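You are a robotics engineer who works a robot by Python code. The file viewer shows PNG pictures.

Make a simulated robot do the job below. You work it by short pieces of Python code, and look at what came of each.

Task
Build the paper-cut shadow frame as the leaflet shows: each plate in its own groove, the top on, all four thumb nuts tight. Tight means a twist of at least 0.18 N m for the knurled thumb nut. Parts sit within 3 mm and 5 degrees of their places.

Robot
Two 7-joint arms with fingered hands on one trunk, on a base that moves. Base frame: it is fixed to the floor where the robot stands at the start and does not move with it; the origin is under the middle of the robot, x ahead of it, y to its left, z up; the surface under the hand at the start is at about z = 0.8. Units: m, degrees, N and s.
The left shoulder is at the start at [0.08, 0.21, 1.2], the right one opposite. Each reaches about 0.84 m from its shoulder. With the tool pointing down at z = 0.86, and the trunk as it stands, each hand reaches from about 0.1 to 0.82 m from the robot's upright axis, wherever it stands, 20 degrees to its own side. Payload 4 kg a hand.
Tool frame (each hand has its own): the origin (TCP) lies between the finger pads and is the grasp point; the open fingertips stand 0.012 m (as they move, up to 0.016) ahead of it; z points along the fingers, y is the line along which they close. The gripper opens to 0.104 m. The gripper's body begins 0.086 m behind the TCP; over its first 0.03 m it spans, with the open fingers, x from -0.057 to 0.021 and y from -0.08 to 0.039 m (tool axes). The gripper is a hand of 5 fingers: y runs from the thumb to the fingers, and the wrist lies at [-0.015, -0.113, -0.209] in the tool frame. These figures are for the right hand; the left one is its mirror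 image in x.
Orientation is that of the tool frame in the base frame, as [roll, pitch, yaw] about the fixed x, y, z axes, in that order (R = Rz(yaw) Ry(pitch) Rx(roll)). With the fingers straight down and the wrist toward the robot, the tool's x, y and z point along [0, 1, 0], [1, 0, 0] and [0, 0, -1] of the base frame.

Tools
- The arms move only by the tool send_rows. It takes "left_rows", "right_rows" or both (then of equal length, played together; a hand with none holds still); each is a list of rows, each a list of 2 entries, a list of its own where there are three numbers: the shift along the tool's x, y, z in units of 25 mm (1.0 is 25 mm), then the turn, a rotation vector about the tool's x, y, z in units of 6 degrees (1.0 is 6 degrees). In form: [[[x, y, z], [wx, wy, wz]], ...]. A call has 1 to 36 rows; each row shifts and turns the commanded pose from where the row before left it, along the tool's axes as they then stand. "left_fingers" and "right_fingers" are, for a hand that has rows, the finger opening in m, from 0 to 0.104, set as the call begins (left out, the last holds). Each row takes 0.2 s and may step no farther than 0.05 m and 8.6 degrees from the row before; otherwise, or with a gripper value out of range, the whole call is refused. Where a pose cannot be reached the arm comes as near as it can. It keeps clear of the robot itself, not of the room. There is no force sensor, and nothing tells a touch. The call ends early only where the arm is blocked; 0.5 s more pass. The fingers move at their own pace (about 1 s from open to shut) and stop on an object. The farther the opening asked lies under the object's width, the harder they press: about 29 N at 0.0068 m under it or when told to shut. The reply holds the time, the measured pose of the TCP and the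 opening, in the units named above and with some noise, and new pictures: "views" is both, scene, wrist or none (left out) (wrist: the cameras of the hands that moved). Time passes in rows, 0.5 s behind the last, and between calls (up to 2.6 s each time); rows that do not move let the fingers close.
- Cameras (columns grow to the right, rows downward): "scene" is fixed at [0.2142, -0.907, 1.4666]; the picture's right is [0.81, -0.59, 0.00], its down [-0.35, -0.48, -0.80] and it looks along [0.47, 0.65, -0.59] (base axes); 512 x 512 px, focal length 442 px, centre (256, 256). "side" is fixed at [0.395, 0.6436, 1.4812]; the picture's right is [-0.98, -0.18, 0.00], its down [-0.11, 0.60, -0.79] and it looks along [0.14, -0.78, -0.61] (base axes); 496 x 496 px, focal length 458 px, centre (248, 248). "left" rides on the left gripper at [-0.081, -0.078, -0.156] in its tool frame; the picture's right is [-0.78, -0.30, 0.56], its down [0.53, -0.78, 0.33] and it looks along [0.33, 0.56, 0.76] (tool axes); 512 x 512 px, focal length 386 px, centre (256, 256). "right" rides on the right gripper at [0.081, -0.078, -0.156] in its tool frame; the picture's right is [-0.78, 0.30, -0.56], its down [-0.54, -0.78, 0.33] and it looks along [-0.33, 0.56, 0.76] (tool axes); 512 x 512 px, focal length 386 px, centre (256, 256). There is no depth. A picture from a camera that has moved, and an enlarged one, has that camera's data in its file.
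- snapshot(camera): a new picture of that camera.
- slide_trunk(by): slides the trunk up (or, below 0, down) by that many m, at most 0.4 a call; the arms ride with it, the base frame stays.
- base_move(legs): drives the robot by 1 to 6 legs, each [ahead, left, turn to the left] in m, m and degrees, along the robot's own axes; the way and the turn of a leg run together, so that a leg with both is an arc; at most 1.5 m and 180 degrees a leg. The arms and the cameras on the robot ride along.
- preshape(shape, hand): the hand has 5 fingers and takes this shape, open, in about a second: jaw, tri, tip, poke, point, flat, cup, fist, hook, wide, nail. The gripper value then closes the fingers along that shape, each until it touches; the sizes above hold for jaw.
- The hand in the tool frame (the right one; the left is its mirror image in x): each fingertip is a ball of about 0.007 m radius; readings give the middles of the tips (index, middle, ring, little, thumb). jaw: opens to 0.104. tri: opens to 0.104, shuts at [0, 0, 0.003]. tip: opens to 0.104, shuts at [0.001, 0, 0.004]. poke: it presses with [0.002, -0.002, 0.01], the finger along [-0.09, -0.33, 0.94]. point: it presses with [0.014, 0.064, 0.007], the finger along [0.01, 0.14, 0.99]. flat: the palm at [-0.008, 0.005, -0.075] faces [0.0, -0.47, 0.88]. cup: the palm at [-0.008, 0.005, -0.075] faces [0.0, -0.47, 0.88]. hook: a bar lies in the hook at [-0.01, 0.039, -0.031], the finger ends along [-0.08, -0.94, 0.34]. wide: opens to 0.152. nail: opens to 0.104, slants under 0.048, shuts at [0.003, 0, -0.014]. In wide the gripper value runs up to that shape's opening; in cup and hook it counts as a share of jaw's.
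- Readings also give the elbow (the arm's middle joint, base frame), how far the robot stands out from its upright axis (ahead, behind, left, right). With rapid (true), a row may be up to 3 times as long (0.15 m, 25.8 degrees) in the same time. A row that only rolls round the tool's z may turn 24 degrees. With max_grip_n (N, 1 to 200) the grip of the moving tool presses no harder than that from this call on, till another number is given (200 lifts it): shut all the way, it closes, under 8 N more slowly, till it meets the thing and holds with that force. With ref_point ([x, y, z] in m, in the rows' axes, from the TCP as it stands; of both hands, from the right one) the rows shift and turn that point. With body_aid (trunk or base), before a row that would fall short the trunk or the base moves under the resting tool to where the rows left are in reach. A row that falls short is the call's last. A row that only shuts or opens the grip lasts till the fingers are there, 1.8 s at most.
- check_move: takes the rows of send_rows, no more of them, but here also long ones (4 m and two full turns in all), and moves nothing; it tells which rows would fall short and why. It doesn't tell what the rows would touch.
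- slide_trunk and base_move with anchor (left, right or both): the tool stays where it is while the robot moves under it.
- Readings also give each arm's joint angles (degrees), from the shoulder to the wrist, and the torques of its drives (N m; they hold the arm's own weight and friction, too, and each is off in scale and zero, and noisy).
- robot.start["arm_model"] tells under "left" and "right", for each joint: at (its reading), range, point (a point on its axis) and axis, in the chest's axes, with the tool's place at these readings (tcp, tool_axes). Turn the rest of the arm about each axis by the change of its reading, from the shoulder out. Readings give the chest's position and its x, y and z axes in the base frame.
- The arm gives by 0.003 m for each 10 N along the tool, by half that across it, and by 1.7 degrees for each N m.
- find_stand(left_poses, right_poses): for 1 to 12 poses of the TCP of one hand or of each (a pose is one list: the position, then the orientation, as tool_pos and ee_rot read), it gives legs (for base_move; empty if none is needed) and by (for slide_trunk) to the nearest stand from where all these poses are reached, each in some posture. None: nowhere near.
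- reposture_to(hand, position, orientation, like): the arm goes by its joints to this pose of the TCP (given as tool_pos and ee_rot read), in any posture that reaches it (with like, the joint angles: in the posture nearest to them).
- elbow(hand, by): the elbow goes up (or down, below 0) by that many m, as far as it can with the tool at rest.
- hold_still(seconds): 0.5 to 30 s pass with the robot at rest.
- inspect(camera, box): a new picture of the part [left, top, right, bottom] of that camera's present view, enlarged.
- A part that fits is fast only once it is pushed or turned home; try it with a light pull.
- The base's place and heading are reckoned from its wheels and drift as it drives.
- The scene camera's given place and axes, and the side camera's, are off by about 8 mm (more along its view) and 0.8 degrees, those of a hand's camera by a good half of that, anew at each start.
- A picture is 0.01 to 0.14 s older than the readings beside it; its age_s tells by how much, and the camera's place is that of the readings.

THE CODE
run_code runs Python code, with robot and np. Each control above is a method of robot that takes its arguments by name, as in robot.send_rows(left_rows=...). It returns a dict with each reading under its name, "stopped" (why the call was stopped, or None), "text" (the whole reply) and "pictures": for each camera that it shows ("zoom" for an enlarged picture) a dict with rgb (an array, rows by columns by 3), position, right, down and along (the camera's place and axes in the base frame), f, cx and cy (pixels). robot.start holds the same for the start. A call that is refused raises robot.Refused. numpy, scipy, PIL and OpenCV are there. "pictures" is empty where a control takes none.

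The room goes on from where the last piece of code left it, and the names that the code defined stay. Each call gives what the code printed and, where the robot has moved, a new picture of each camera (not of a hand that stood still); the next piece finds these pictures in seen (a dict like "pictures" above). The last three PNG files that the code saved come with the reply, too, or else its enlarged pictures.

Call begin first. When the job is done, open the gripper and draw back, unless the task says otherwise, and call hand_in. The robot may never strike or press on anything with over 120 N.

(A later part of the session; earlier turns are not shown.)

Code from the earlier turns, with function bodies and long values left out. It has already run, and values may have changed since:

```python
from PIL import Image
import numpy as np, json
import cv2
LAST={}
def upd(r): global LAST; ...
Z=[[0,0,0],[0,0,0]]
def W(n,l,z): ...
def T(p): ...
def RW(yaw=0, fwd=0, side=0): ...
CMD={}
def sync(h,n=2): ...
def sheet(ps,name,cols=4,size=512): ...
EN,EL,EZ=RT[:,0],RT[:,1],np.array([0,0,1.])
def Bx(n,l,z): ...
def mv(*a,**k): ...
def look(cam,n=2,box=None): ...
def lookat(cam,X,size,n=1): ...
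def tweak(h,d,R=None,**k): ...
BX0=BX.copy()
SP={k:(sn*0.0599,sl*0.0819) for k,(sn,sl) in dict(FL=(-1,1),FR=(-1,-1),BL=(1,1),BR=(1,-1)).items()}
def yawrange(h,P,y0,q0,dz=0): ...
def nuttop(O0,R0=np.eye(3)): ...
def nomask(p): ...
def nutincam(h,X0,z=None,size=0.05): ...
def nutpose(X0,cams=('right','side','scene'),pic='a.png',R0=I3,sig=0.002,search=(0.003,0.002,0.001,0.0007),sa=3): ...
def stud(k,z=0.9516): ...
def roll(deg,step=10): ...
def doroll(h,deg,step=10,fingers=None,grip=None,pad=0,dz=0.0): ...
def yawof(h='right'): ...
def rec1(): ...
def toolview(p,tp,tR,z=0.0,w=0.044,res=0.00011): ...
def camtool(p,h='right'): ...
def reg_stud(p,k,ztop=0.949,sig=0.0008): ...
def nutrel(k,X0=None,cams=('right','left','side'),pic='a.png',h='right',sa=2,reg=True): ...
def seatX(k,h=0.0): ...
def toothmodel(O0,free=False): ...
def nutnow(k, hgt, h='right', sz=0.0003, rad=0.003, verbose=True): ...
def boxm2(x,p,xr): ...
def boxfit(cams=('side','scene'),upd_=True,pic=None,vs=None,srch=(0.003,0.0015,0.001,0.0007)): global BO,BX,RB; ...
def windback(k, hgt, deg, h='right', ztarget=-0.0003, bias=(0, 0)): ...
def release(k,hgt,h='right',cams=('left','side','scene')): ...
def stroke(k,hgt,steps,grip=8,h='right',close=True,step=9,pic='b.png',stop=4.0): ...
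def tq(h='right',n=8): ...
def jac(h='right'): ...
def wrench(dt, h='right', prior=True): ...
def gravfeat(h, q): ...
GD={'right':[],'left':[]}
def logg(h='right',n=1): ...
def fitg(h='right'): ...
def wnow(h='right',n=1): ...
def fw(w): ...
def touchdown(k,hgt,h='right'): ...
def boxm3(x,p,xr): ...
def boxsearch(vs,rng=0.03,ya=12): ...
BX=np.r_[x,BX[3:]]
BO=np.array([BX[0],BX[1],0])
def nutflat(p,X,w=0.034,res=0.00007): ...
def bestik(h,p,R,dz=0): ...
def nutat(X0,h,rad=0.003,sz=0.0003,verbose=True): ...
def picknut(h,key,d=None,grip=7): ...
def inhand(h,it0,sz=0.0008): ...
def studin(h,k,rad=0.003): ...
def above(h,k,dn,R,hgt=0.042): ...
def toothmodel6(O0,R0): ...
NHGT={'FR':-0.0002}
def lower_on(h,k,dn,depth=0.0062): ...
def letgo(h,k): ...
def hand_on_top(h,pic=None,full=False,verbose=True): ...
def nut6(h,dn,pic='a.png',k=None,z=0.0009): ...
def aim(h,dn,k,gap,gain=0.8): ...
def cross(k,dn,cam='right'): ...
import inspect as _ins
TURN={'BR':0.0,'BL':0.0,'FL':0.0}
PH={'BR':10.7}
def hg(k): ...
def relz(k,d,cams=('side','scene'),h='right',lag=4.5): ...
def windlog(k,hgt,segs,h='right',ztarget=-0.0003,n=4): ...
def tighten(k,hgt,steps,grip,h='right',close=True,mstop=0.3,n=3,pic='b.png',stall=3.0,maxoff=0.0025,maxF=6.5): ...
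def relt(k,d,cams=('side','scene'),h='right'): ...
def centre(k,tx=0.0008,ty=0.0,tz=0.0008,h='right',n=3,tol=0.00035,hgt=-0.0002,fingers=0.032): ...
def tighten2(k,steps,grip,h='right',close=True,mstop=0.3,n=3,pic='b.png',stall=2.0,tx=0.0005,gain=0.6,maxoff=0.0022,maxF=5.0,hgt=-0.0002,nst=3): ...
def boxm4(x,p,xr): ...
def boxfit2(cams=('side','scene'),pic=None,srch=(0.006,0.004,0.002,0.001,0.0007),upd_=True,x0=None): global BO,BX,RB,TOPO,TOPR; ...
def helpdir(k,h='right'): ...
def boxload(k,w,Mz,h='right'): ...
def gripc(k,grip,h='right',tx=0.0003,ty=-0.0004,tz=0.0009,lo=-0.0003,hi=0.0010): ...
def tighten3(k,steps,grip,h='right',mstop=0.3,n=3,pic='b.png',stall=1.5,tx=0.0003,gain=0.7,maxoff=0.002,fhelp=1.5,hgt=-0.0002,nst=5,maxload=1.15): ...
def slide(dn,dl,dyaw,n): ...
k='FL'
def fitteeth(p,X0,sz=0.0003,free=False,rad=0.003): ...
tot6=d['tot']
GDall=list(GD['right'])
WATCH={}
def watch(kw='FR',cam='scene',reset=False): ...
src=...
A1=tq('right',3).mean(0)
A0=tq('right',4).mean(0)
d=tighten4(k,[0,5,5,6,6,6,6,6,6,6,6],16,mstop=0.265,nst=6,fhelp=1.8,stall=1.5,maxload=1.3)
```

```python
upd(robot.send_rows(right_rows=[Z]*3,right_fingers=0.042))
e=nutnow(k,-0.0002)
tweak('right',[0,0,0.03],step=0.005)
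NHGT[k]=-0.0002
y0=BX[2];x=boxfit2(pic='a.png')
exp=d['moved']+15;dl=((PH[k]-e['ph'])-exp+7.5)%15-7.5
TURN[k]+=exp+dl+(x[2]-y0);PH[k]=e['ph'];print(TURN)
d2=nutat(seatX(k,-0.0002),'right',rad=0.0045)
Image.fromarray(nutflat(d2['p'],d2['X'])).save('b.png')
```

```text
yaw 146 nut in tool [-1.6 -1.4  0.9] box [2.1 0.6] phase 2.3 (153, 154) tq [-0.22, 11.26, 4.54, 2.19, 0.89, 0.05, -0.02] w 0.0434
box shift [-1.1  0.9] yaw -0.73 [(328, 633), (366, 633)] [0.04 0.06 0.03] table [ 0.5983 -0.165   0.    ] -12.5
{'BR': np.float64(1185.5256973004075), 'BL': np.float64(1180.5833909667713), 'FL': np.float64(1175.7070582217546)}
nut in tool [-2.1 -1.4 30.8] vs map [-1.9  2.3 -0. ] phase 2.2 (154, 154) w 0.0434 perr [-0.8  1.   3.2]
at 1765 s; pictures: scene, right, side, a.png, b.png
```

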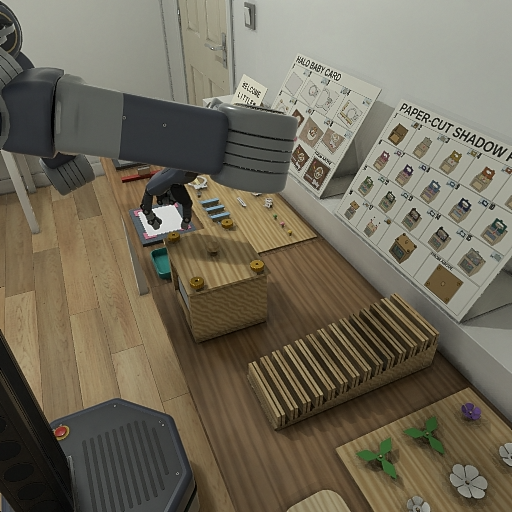

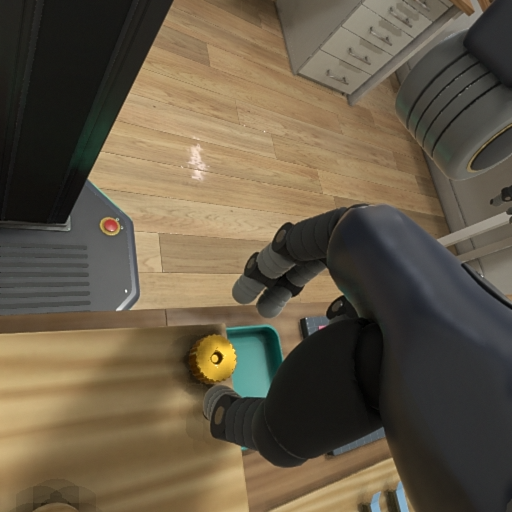

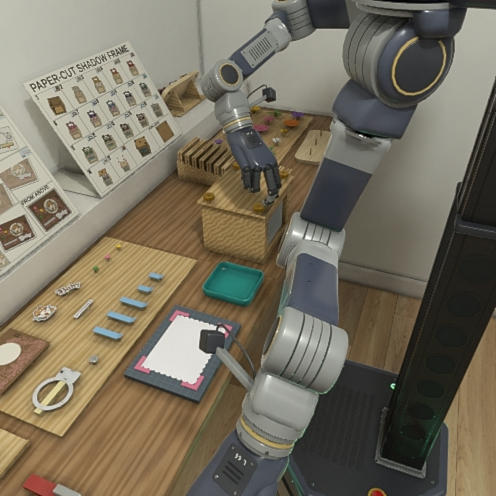

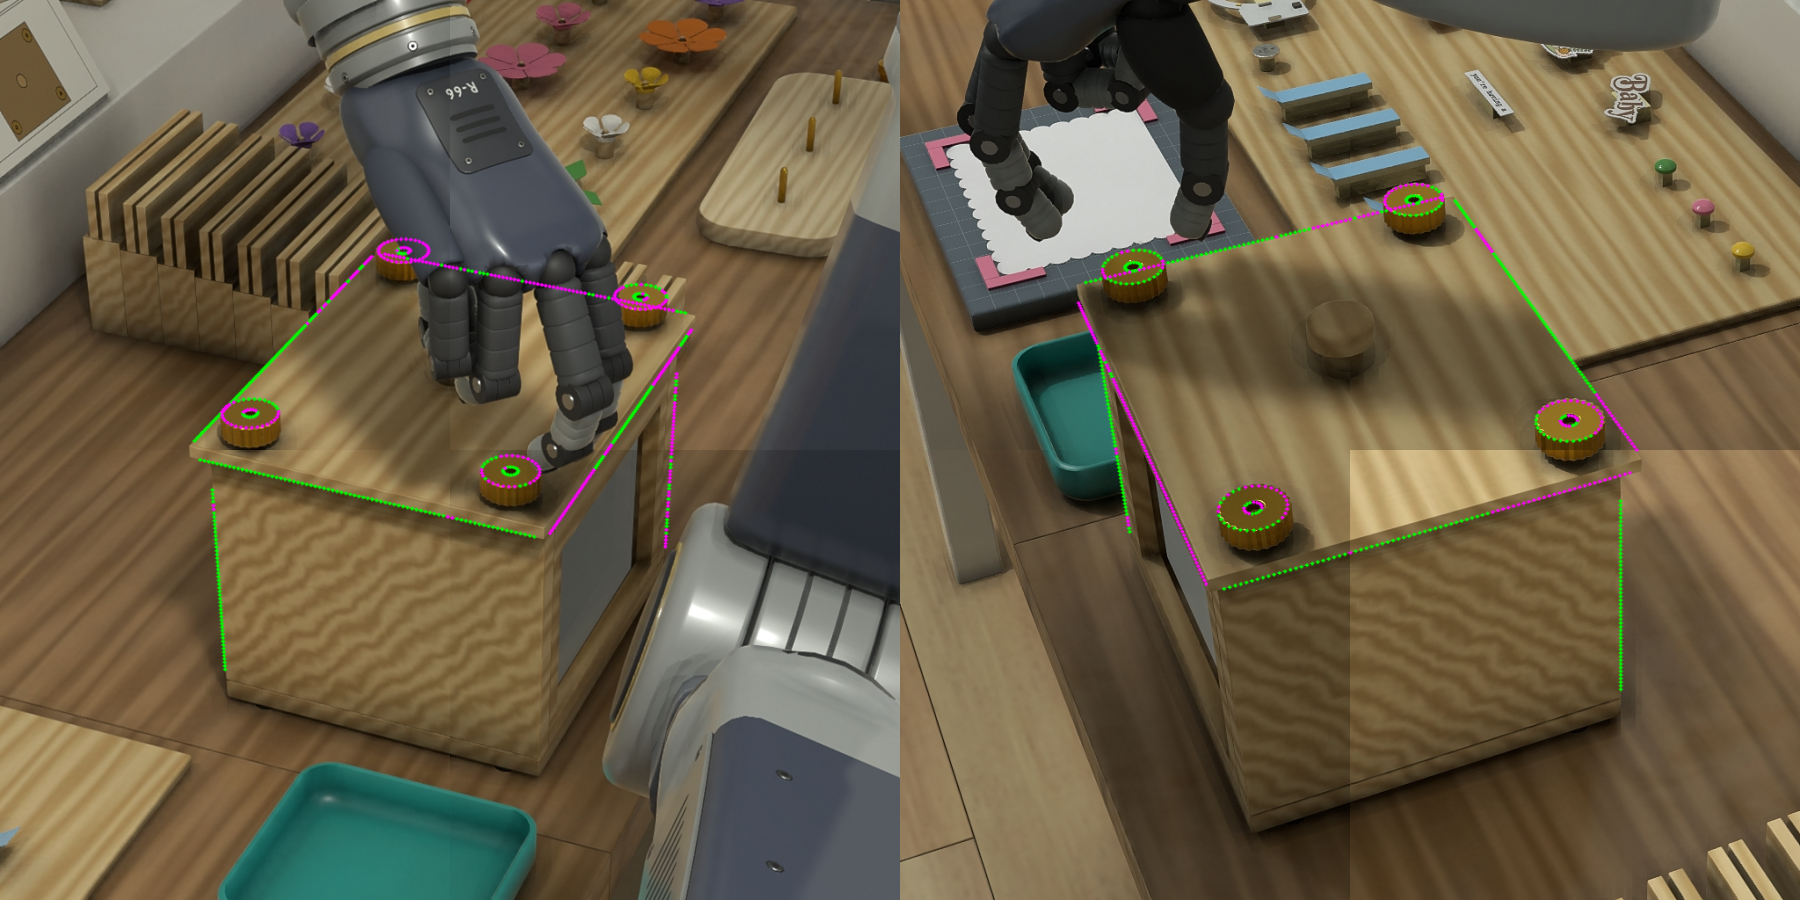

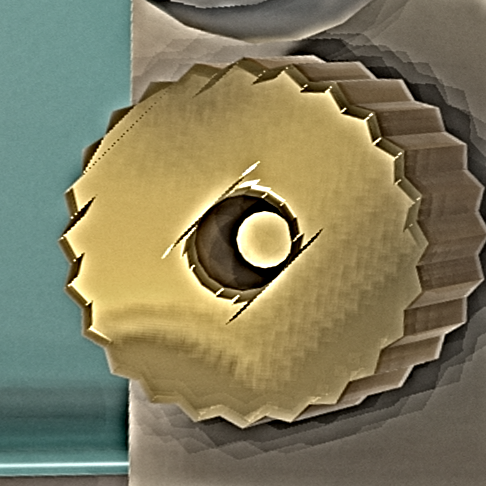

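```python
doroll('right',-60,10);logg('right',4)
d=nutnow(k,-0.0002)
tweak('right',np.r_[d['off'][:2]*0.9,-0.026],step=0.005,fingers=0.04);logg('right',4);fitg('right')
d=gripc(k,17,tx=0.0007,ty=-0.0005,tz=0.0010,lo=0.0,hi=0.0012)
d=tighten4(k,[0,5,5,5,5,5,5,5,5,5],17,mstop=0.265,nst=7,fhelp=1.8,stall=1.5,maxload=1.3,tx=0.0005,maxw=2.0)
```

```text
yaw -154 nut in tool [ 0.4 -1.4 32.1] box [1.3 0.4] phase 2.4 (135, 154) tq [-0.19, 13.01, 4.13, 1.07, 0.73, -0.51, 0.02] w 0.0434
grav resid [0.149 0.163 0.115 0.102 0.025 0.034 0.019]
   centre [-0.2 -0.3  6.1]
   centre [ 0.6 -1.1  1.4]
   centre [ 1.3 -1.   0.9]
   centre [ 1.1 -0.1  0.8]
  gripped [0.9 0.8 1.1] F [-0.2  2.   0.1] M [-0.03 -0.01 -0.05] 0.0163
  start yaw -154 ph 2.1 [0.9 0.7 1. ] F [-0.1  2.1  0.5] M [-0.03 -0.02 -0.01] help [0.14 0.99]
  y-154 h0 nut -0.0 (+-0.0) [0.9 0.8 1. ] F [-0.3  2.1  0.3] Mz -0.03 (-0.01) load 0.72 dX [-0.  0.] 0.0163
  y-159 h5 nut -0.1 (+-0.1) [0.6 0.2 0.2] F [-0.1  2.6 -1.4] Mz 0.01 (0.04) load 0.77 dX [ 0.  -0.2] 0.0157
  y-164 h10 nut -0.1 (+0.0) [0.8 0.5 0.4] F [-1.9  0.5 -2. ] Mz 0.06 (0.04) load 0.43 dX [-0.1 -0.1] 0.0157
  y-169 h15 nut 0.4 (+0.4) [0.9 0.1 0.5] F [ 1.   2.2 -1.9] Mz 0.13 (0.13) load 0.54 dX [-0.3 -0.3] 0.0153
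  y-173 h20 nut 0.6 (+0.2) [1.4 0.5 1.3] F [ 3.1  1.8 -1.4] Mz 0.18 (0.25) load 0.78 dX [-0.3  0.4] 0.0153
  y-179 h25 nut 1.6 (+1.0) [1.5 0.6 1.1] F [4.2 2.6 0.9] Mz 0.25 (0.25) load 1.09 dX [-1.   0.3] 0.0153
  y177 h30 nut 5.3 (+3.8) [1.8 0.5 0.7] F [4.3 1.6 0.7] Mz 0.26 (0.31) load 0.96 dX [-0.1  0.9] 0.0153
  y172 h35 nut 8.4 (+3.0) [1.7 0.6 0.7] F [4.3 1.7 0.6] Mz 0.32 (0.39) load 0.96 dX [-0.   0.8] 0.0153
torque
at 1790 s; pictures: scene, right, side, b.png
```

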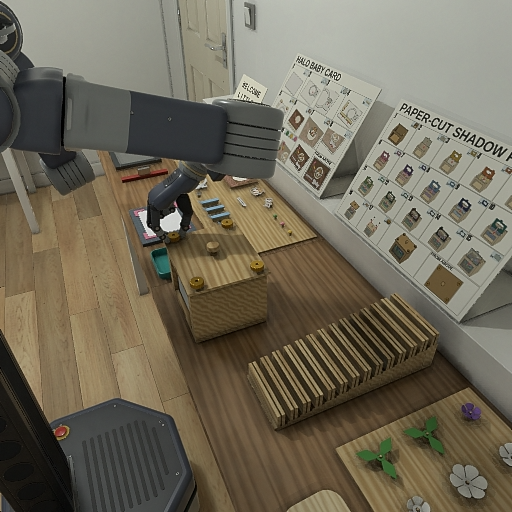

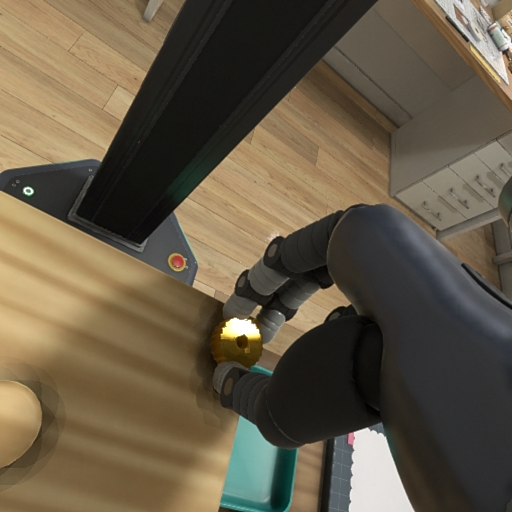

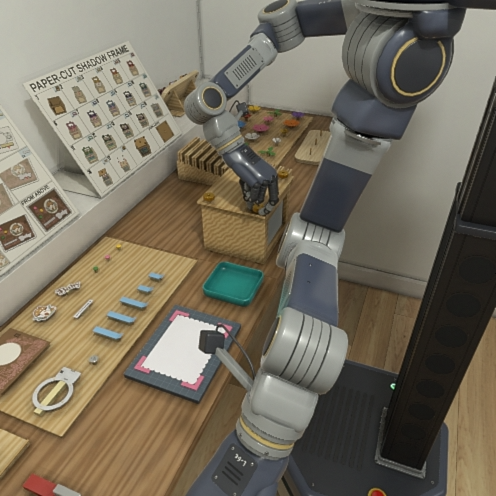

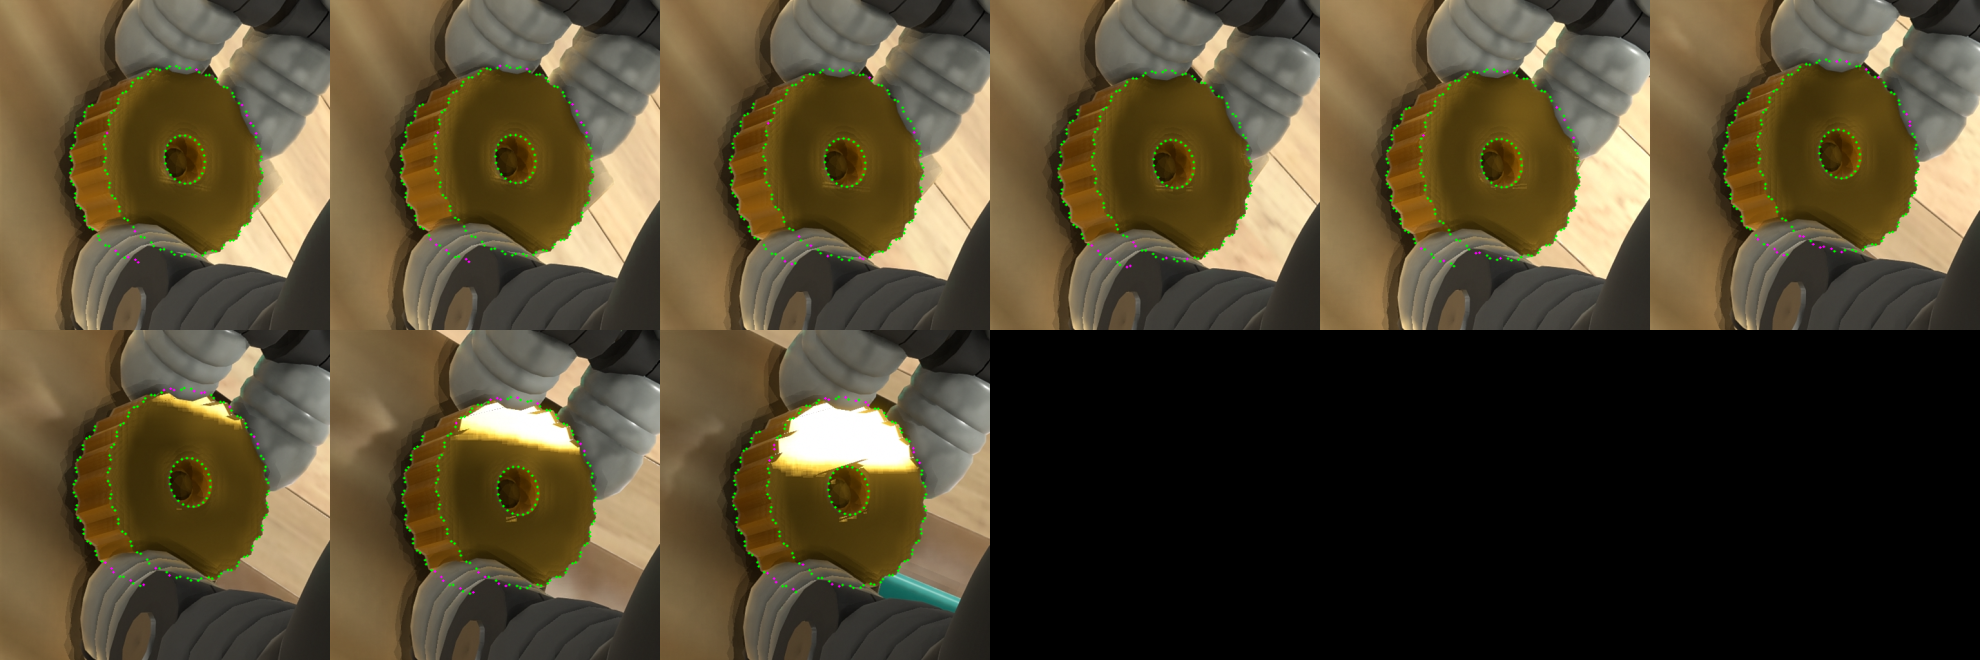

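```python
A1=tq('right',4).mean(0)
upd(robot.send_rows(right_rows=[Z]*3,right_fingers=0.042))
e=nutnow(k,-0.0002)
A0=tq('right',6).mean(0);print(np.round(A1-A0,3),fw(wrench(A1-A0)),'far',watch())
tweak('right',[0,0,0.05],step=0.006)
y0=BX[2];x=boxfit2(pic=None)
exp=d['moved'];dl=((PH[k]-e['ph'])-exp+7.5)%15-7.5
TURN[k]+=exp+dl+(x[2]-y0);PH[k]=e['ph'];print(TURN)
```

```text
yaw 171 nut in tool [-0.3  0.8  0.9] box [-0.7  0.4] phase 9.5 (143, 154) tq [-0.27, 11.97, 3.87, 2.06, 0.91, -0.17, -0.01] w 0.0424
[ 0.714 -0.387 -1.346  0.536  0.145 -0.871  0.401] F [ 4.2  1.6 -0.4] M [0.03 0.   0.28] far 0.0
box shift [-0.  -0.1] yaw 0.03 [(301, 633), (375, 633)] [0.04 0.06 0.03] table [ 0.5983 -0.165   0.    ] -12.5
{'BR': np.float64(1185.5256973004075), 'BL': np.float64(1180.5833909667713), 'FL': np.float64(1183.5163647590382)}
at 1799 s; pictures: scene, right, side, 6095_zoom.png, 6096_zoom.png, 6097_zoom.png
```

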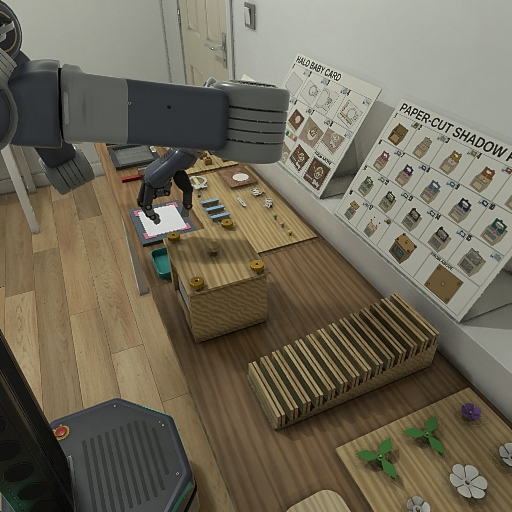

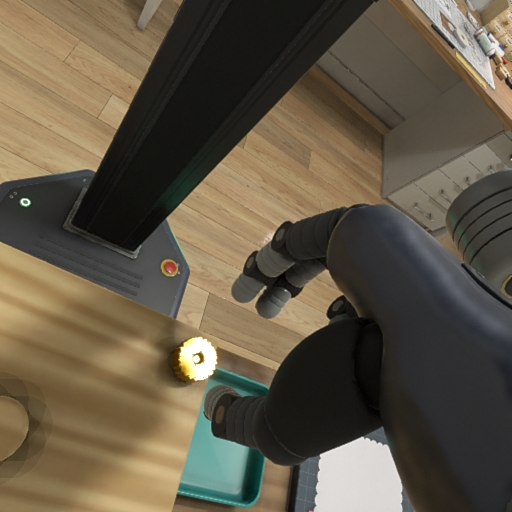

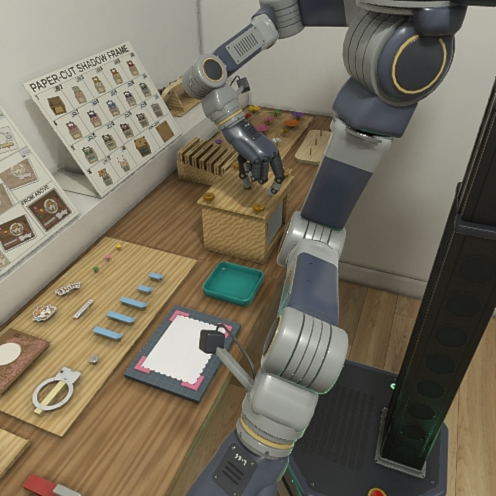

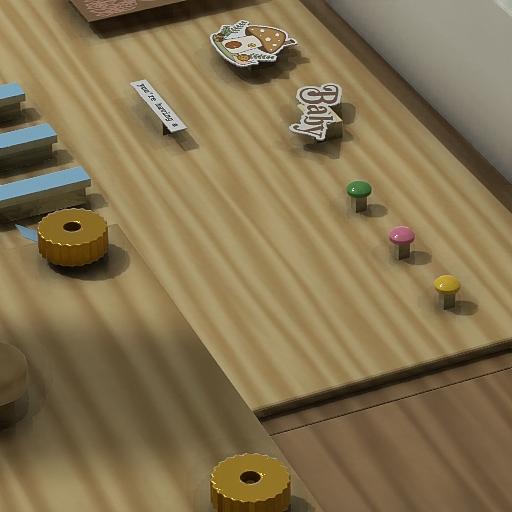

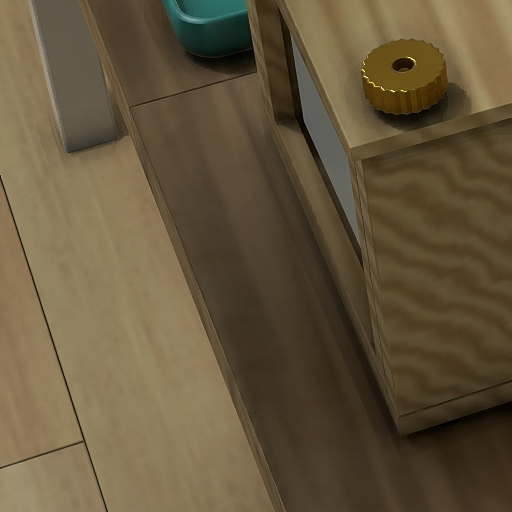

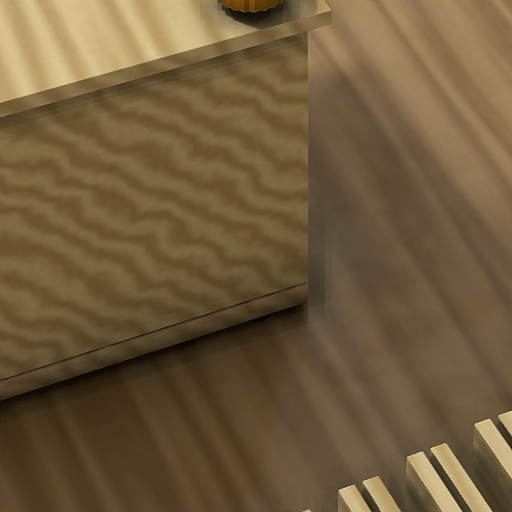

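```python
k='FR';X=seatX(k,-0.0002)
sync('right');p0=CMD['right'][0]
mv('right',(np.r_[p0[:2],1.01],RW(180)),fingers=0.04)
mv('right',(np.r_[X[:2],1.01],RW(165)))
mv('right',(X+EZ*0.025,RW(165)))
GD['right']=[];logg('right',5);print(LAST['right_joint angles'])
for i in range(3):
    doroll('right',-13,8);logg('right',5)
print(LAST['right_joint angles'],yawof('right'))
d=nutnow(k,-0.0002);PH[k]=d['ph'];print('phase in box',(d['ph']-BX[2])%15)
tweak('right',np.r_[d['off'][:2]*0.9,-0.019],step=0.005,fingers=0.04);logg('right',4);fitg('right')
```

```text
[39.9, 79.3, -111.7, 94.0, 112.4, -83.0, -115.2]
[26.3, 80.9, -113.4, 93.2, 104.9, -94.1, -136.9] -156.5
yaw -156 nut in tool [-2.8 -0.1 24. ] box [-1.1  2.5] phase 2.5 (125, 154) tq [-0.15, 10.77, 3.48, 1.7, 0.65, -0.55, 0.02] w 0.0402
phase in box 14.957594937583217
grav resid [0.043 0.073 0.045 0.023 0.007 0.012 0.009]
at 1817 s; pictures: scene, right, side, 6126_zoom.png
```

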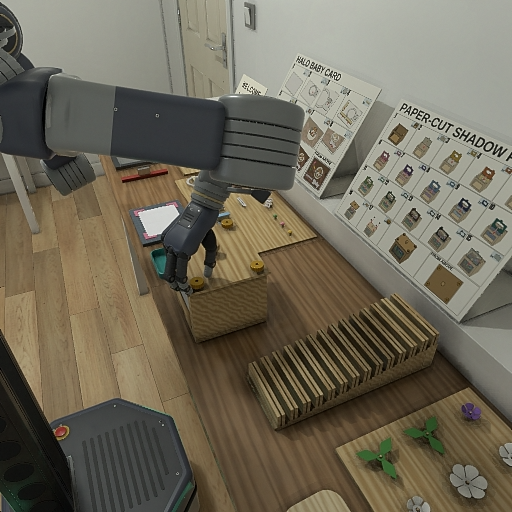

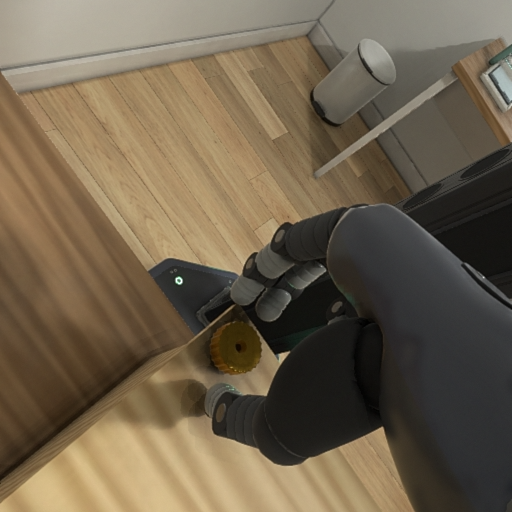

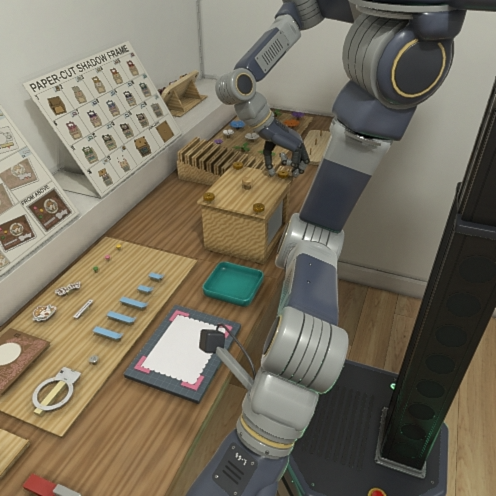

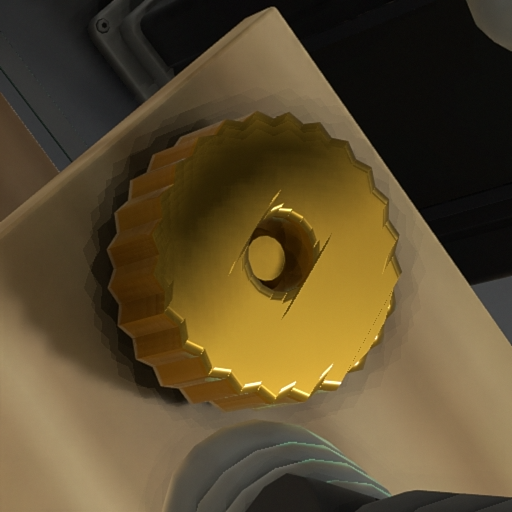

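```python
d=gripc(k,17,tx=0.0007,ty=-0.0009,tz=0.0010,lo=0.0,hi=0.0012)
d=tighten4(k,[0,5,5,5,5,5,5,5,5],17,wk='BR',mstop=0.25,nst=7,fhelp=1.5,stall=1.5,maxload=1.3,tx=0.0005,maxw=2.0)
A1=tq('right',4).mean(0)
upd(robot.send_rows(right_rows=[Z]*3,right_fingers=0.042))
e=nutnow(k,-0.0002)
A0=tq('right',6).mean(0);print(np.round(A1-A0,3),fw(wrench(A1-A0)),'far',watch('BR'))
```

```text
centre [-0.4 -0.   4.4]
   centre [ 1.  -0.3  2. ]
   centre [ 0.9 -1.6  0.4]
   centre [ 1.1 -0.4  1.1]
  gripped [ 1.3 -0.3  0.8] F [-0.5  1.6  0.2] M [-0.02 -0.02 -0.04] 0.0159
   centre [ 1.3 -0.8  0.7]
   centre [ 1.3 -0.8  0.8]
   centre [ 0.9 -0.5  1.4]
   centre [ 0.1 -1.1  1.5]
  gripped [ 0.6 -1.   1.3] F [ 0.8  0.8 -0.9] M [-0.   -0.01 -0.03] 0.0137
  start yaw -156 ph 2.6 [ 0.5 -1.   1.3] F [ 0.3  0.8 -0.4] M [ 0.01  0.   -0.  ] help [ 0.88 -0.47]
  y-156 h0 nut -0.1 (+-0.1) [-0.2 -0.8  1.4] F [ 2.3 -2.1  0.6] Mz 0.01 (0.00) load 0.96 dX [-0.1  0.2] 0.0139
  y-161 h5 nut 0.1 (+0.2) [-0.6 -0.7  1.3] F [ 0.6 -1.6  1.1] Mz 0.11 (0.21) load 0.36 dX [0.1 0.1] 0.0139
  y-166 h10 nut 0.8 (+0.7) [-0.3 -1.   1.4] F [-0.6  0.2  0.7] Mz 0.12 (0.07) load 0.46 dX [-0.3  0.5] 0.0138
  y-170 h15 nut 1.6 (+0.7) [ 0.6 -1.2  1. ] F [-0.9 -1.3 -1.2] Mz 0.18 (0.17) load 0.51 dX [-0.1  0.9] 0.0132
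  y-176 h20 nut 4.6 (+3.0) [-2.9 -1.9  1.1] F [-1.4 -1.8  0.4] Mz 0.11 (0.20) load 0.48 dX [0.5 2.3] 0.0134
       far nut moved 1.2
off
yaw -176 nut in tool [-3.9 -1.7  1.1] box [1.3 4.1] phase 14.3 (154, 154) tq [-0.18, 10.87, 3.64, 1.78, 0.79, -0.45, 0.0] w 0.042
[-0.492 -0.559  0.244  0.448  0.161  0.174 -0.168] F [-1.4  0.4  0.3] M [ 0.01  0.01 -0.16] far 2.6386512386195284
at 1849 s; pictures: scene, right, side, b.png
```

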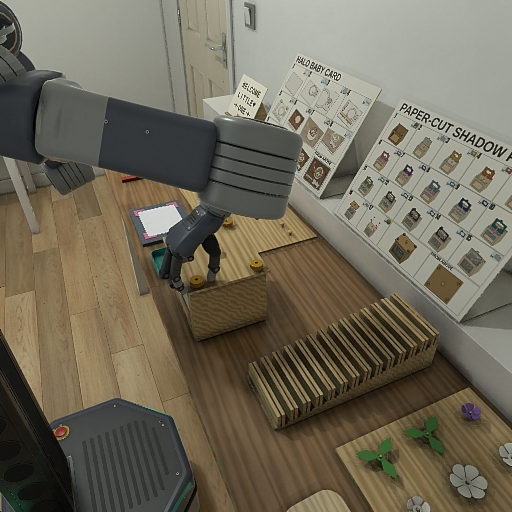

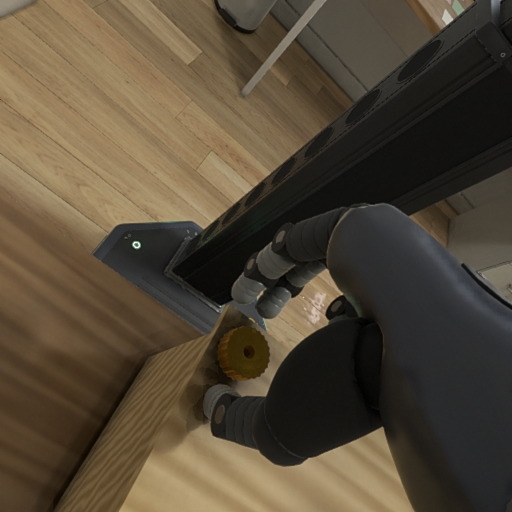

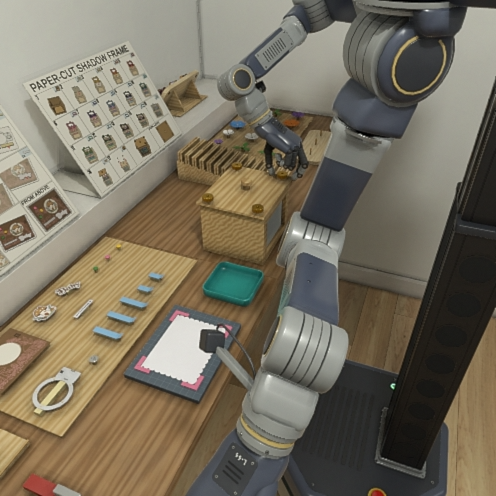

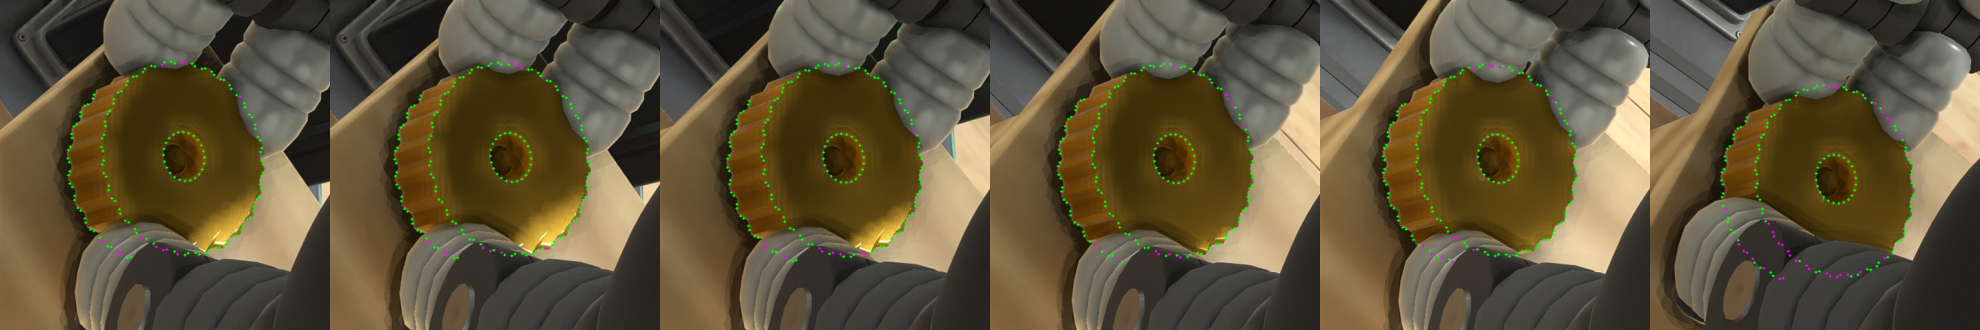

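```python
tweak('right',[0,0,0.03],step=0.006)
y0=BX[2];x=boxfit2(pic=None)
d2=nutat(seatX(k,-0.0002),'right',rad=0.0045)
print('phase in box',(d2['ph']-BX[2])%15,(e['ph']-BX[2])%15)
Image.fromarray(nutflat(d2['p'],d2['X'])).save('b.png')
```

```text
box shift [0.9 4.3] yaw 0.1 [(387, 632), (270, 632)] [0.04 0.06 0.04] table [ 0.5993 -0.1608  0.    ] -12.4
nut in tool [-3.4 -2.1 29.6] vs map [-1.7  0.2 -0.1] phase 14.3 (138, 154) w 0.042 perr [ 1.  -2.3 -2.1]
phase in box 11.717493851151218 11.724644810228277
at 1850 s; pictures: scene, right, side, b.png
```

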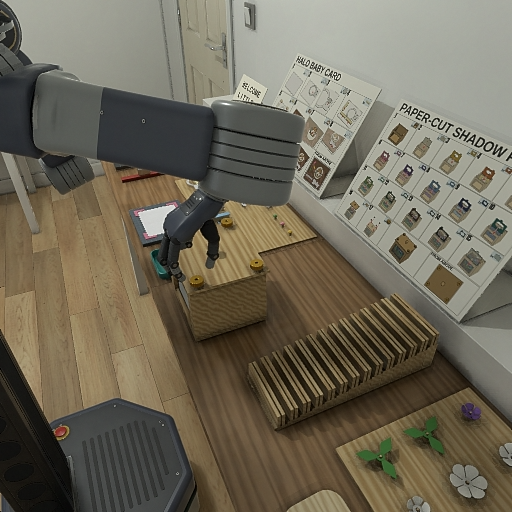

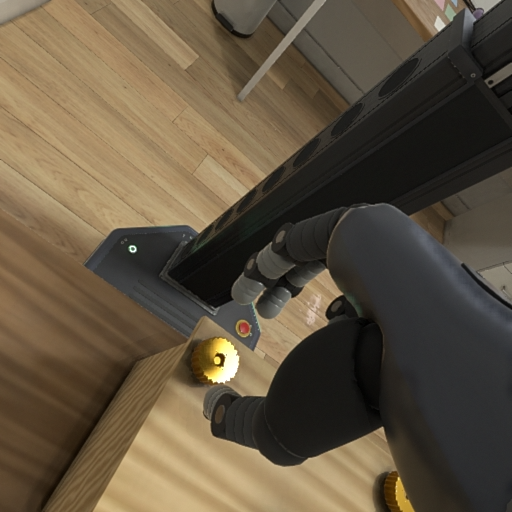

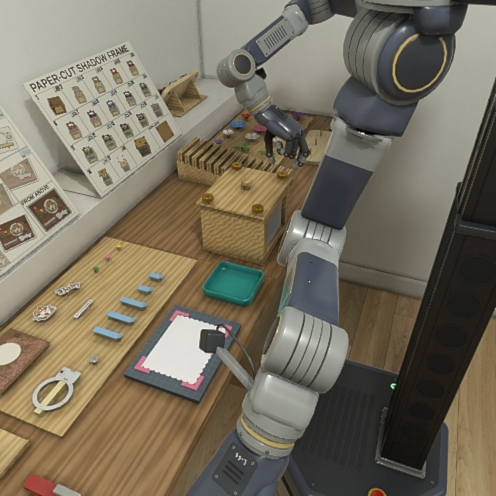

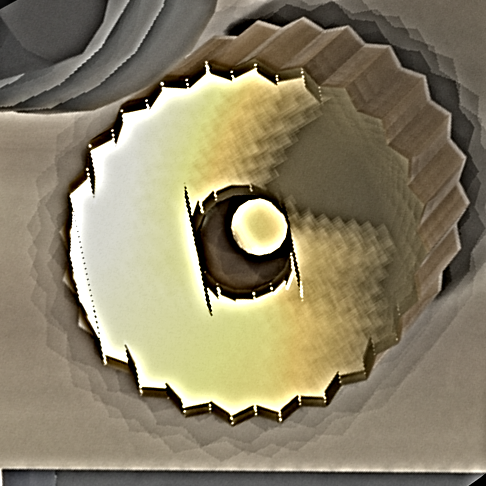

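```python
src2=src.replace("def tighten4(","def tighten5(").replace("fy=fhelp*t[1]","fy=fhelp").replace("(fy-w[1])*0.0003","(fy-w[1])*0.0002")
exec(src2)
doroll('right',-29,10);logg('right',4);print(yawof('right'),LAST['right_joint angles'])
d=nutnow(k,-0.0002)
tweak('right',np.r_[d['off'][:2]*0.9,-0.025],step=0.005,fingers=0.04);logg('right',4);fitg('right')
d=gripc(k,16,tx=0.0009,ty=-0.0002,tz=0.0009,lo=0.0004,hi=0.0014)
d=tighten5(k,[5,5,5,5,5,5,5,5,5],16,wk='BR',mstop=0.26,nst=7,fhelp=1.3,stall=1.5,maxload=1.3,tx=0.0008,maxw=2.0,maxoff=0.0022)
A1=tq('right',2).mean(0) if d['it'][0]>-0.001 else np.array(LAST['right_joint torques'])
upd(robot.send_rows(right_rows=[Z]*3,right_fingers=0.042))
e=nutnow(k,-0.0002)
A0=tq('right',6).mean(0);print(np.round(A1-A0,3),fw(wrench(A1-A0)),'far',watch('BR'))
```

```text
-147.1998254669862 [23.5, 82.7, -112.9, 95.1, 104.0, -96.5, -141.2]
yaw -147 nut in tool [-1.3 -2.8 30.8] box [1.5 2.7] phase 14.4 (129, 154) tq [-0.25, 10.85, 3.22, 1.39, 0.68, -0.57, 0.01] w 0.042
grav resid [0.05  0.077 0.039 0.035 0.01  0.015 0.009]
   centre [-0.3 -1.1  5.3]
   centre [ 0.7 -0.2  2.3]
   centre [0.1 0.  0.9]
   centre [ 0.3 -0.1  1. ]
  gripped [ 1.3 -0.   0.9] F [-2.1  1.8 -1.3] M [ 0.   -0.02  0.01] 0.0155
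  start yaw -147 ph 14.2 [ 1.2 -0.1  1. ] F [-2.1  1.8 -1. ] M [ 0.01 -0.01 -0.01] help [ 0.94 -0.33]
  y-152 h5 nut -0.2 (+-0.2) [ 0.8 -0.3  0.5] F [-1.8  1.3  1. ] Mz 0.05 (0.08) load 0.77 dX [ 0.1 -1.1] 0.015
  y-157 h10 nut -0.3 (+-0.1) [ 0.9 -0.4  0.5] F [-0.3  1.3 -1.5] Mz 0.01 (0.00) load 0.35 dX [ 0.  -0.4] 0.0154
  y-162 h15 nut 0.5 (+0.8) [ 1.3 -0.3  0.9] F [ 1.   2.3 -0.5] Mz 0.15 (0.20) load 0.68 dX [-0.1  0.1] 0.0153
  y-167 h20 nut 1.3 (+0.8) [ 1.9 -0.   1. ] F [ 2.3  2.1 -0.3] Mz 0.22 (0.30) load 0.75 dX [-0.9  0.4] 0.0153
  y-172 h25 nut 2.3 (+1.0) [ 1.7 -0.2  1. ] F [ 3.6  2.3 -0.1] Mz 0.23 (0.27) load 0.91 dX [-1.2  1.1] 0.0153
  y-177 h30 nut 2.5 (+0.2) [ 1.9 -0.2  0.9] F [3.2 1.  0.2] Mz 0.29 (0.36) load 0.77 dX [-1.2  0.7] 0.0149
  y178 h35 nut 2.5 (+0.0) [ 2.1 -0.1  0.9] F [4.9 1.8 0.5] Mz 0.27 (0.33) load 1.08 dX [-1.4  0.1] 0.0148
torque
yaw 178 nut in tool [-0.7  0.4  0.6] box [-0.4  0.7] phase 12.5 (153, 154) tq [-0.06, 10.63, 3.64, 1.91, 0.83, -0.4, -0.04] w 0.0434
[ 1.4    0.733 -1.315 -0.593 -0.422 -0.927  0.393] F [ 5.   0.6 -0.1] M [0.   0.   0.26] far 0.0
at 1881 s; pictures: scene, right, side, b.png
```

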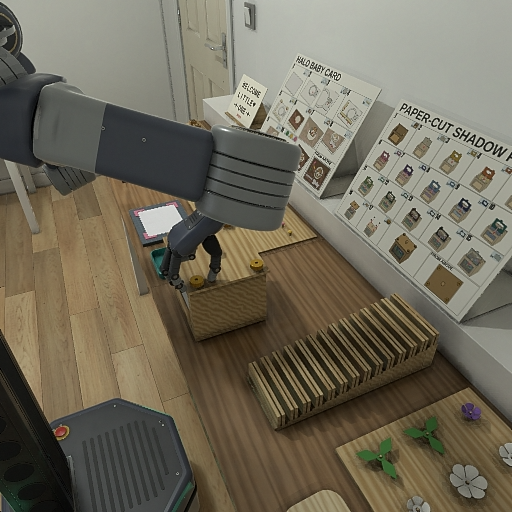

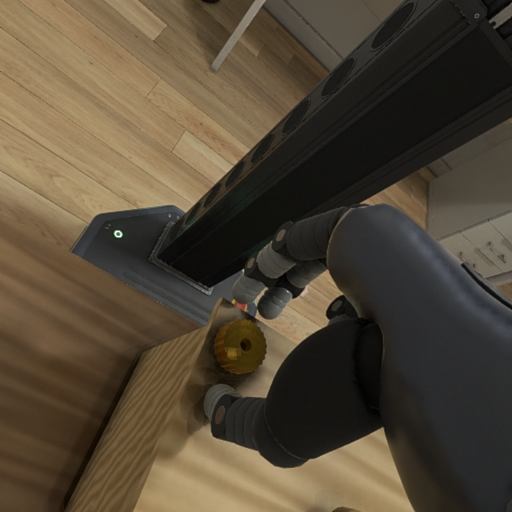

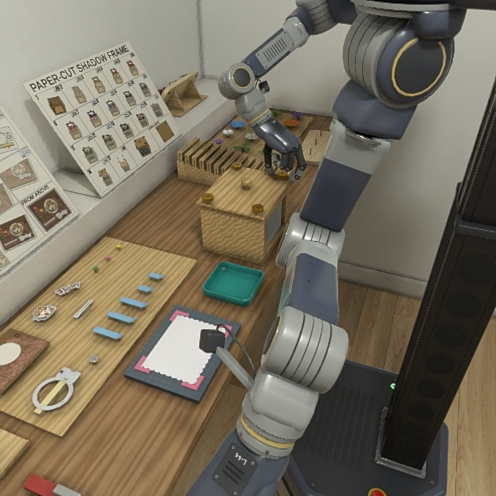

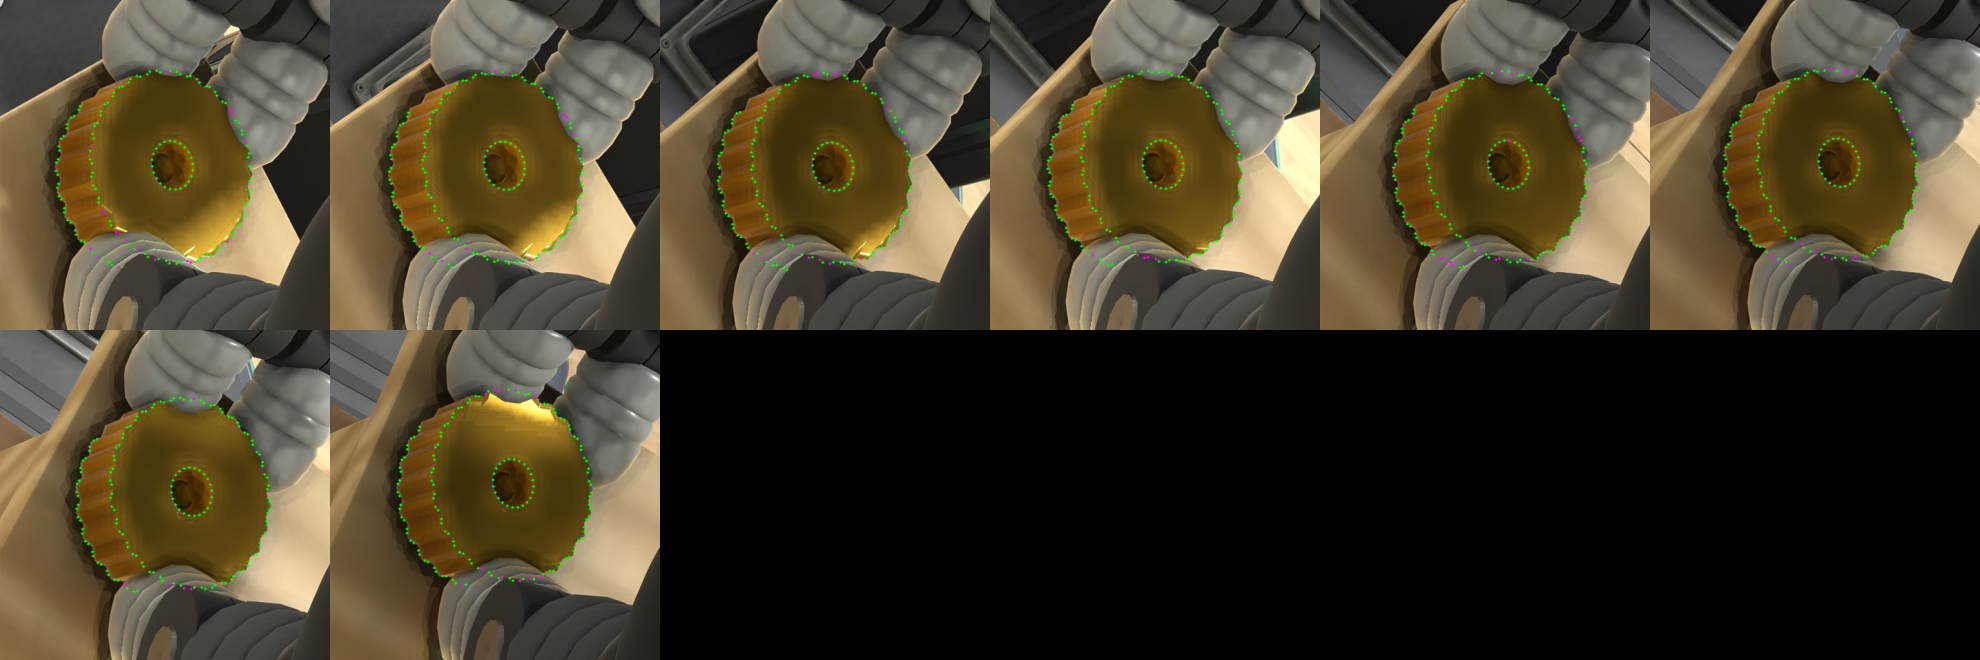

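```python
tweak('right',[0,0,0.04],step=0.006,fingers=0.06)
sync('right')
mv('right',(np.r_[CMD['right'][0][:2],1.06],RW(170)))
mv('right',(W(0.64,-0.30,1.06),RW(100)))
pA=look('right',2)
mv('right',(W(0.56,-0.50,1.08),RW(20)))
print(LAST['right_joint angles'],LAST['right_elbow'],LAST['chest position'])
x=boxfit2(pic=None)
print('from start',np.round(T(BO-np.r_[BX0[:2],0])*1e3,1),BX[2]-BX0[2])
for kk in SP:
    print(kk,end=' ');m=nutrel(kk,seatX(kk,-0.0002),cams=('side','scene'),reg=False,sa=1.0,pic=None)
sheet([pA,lookat('side',Bx(0,0,0.88),0.29,2),lookat('scene',Bx(0,0,0.88),0.29,2)],'a.png',3,666)
```

```text
[102.4, 37.8, -57.1, 114.0, 65.8, -98.9, -32.8] [0.1556, -0.5122, 1.0922] [0.1991, -0.1391, 1.3354]
box shift [-0.  0.] yaw 0.09 [(370, 634), (143, 634)] [0.05 0.07 0.04] table [ 0.5992 -0.1608  0.    ] -12.3
from start [ 3.7 -1.7  0. ] -3.668517757428285
FL yaw 20 nut-seat [-0.3  0.7  0.1] n [-0.4  0.2] inhand [404.  128.2 124.6] [79, 8] tcp [  31.5 -421.7  125.4] tq [0.46, 0.82, 0.02] w 0.0582
FR yaw 20 nut-seat [ 0.3  0.4 -0.2] n [0.1 0.4] inhand [251.5  67.4 125.2] [69, 85] tcp [  31.5 -257.9  125.4] tq [0.46, 0.82, 0.02] w 0.0582
BL yaw 20 nut-seat [ 0.9 -1.8 -1.8] n [-0.4  0.3] inhand [356.4 239.5 126.6] [77, 5] tcp [ -88.3 -421.7  125.4] tq [0.46, 0.82, 0.02] w 0.0582
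BR yaw 20 nut-seat [ 1.  -1.3 -1.3] n [-1.2  0.7] inhand [205.  178.6 126.3] [71, 21] tcp [ -88.3 -257.9  125.4] tq [0.46, 0.82, 0.02] w 0.0582
at 1892 s; pictures: scene, right, side, a.png
```

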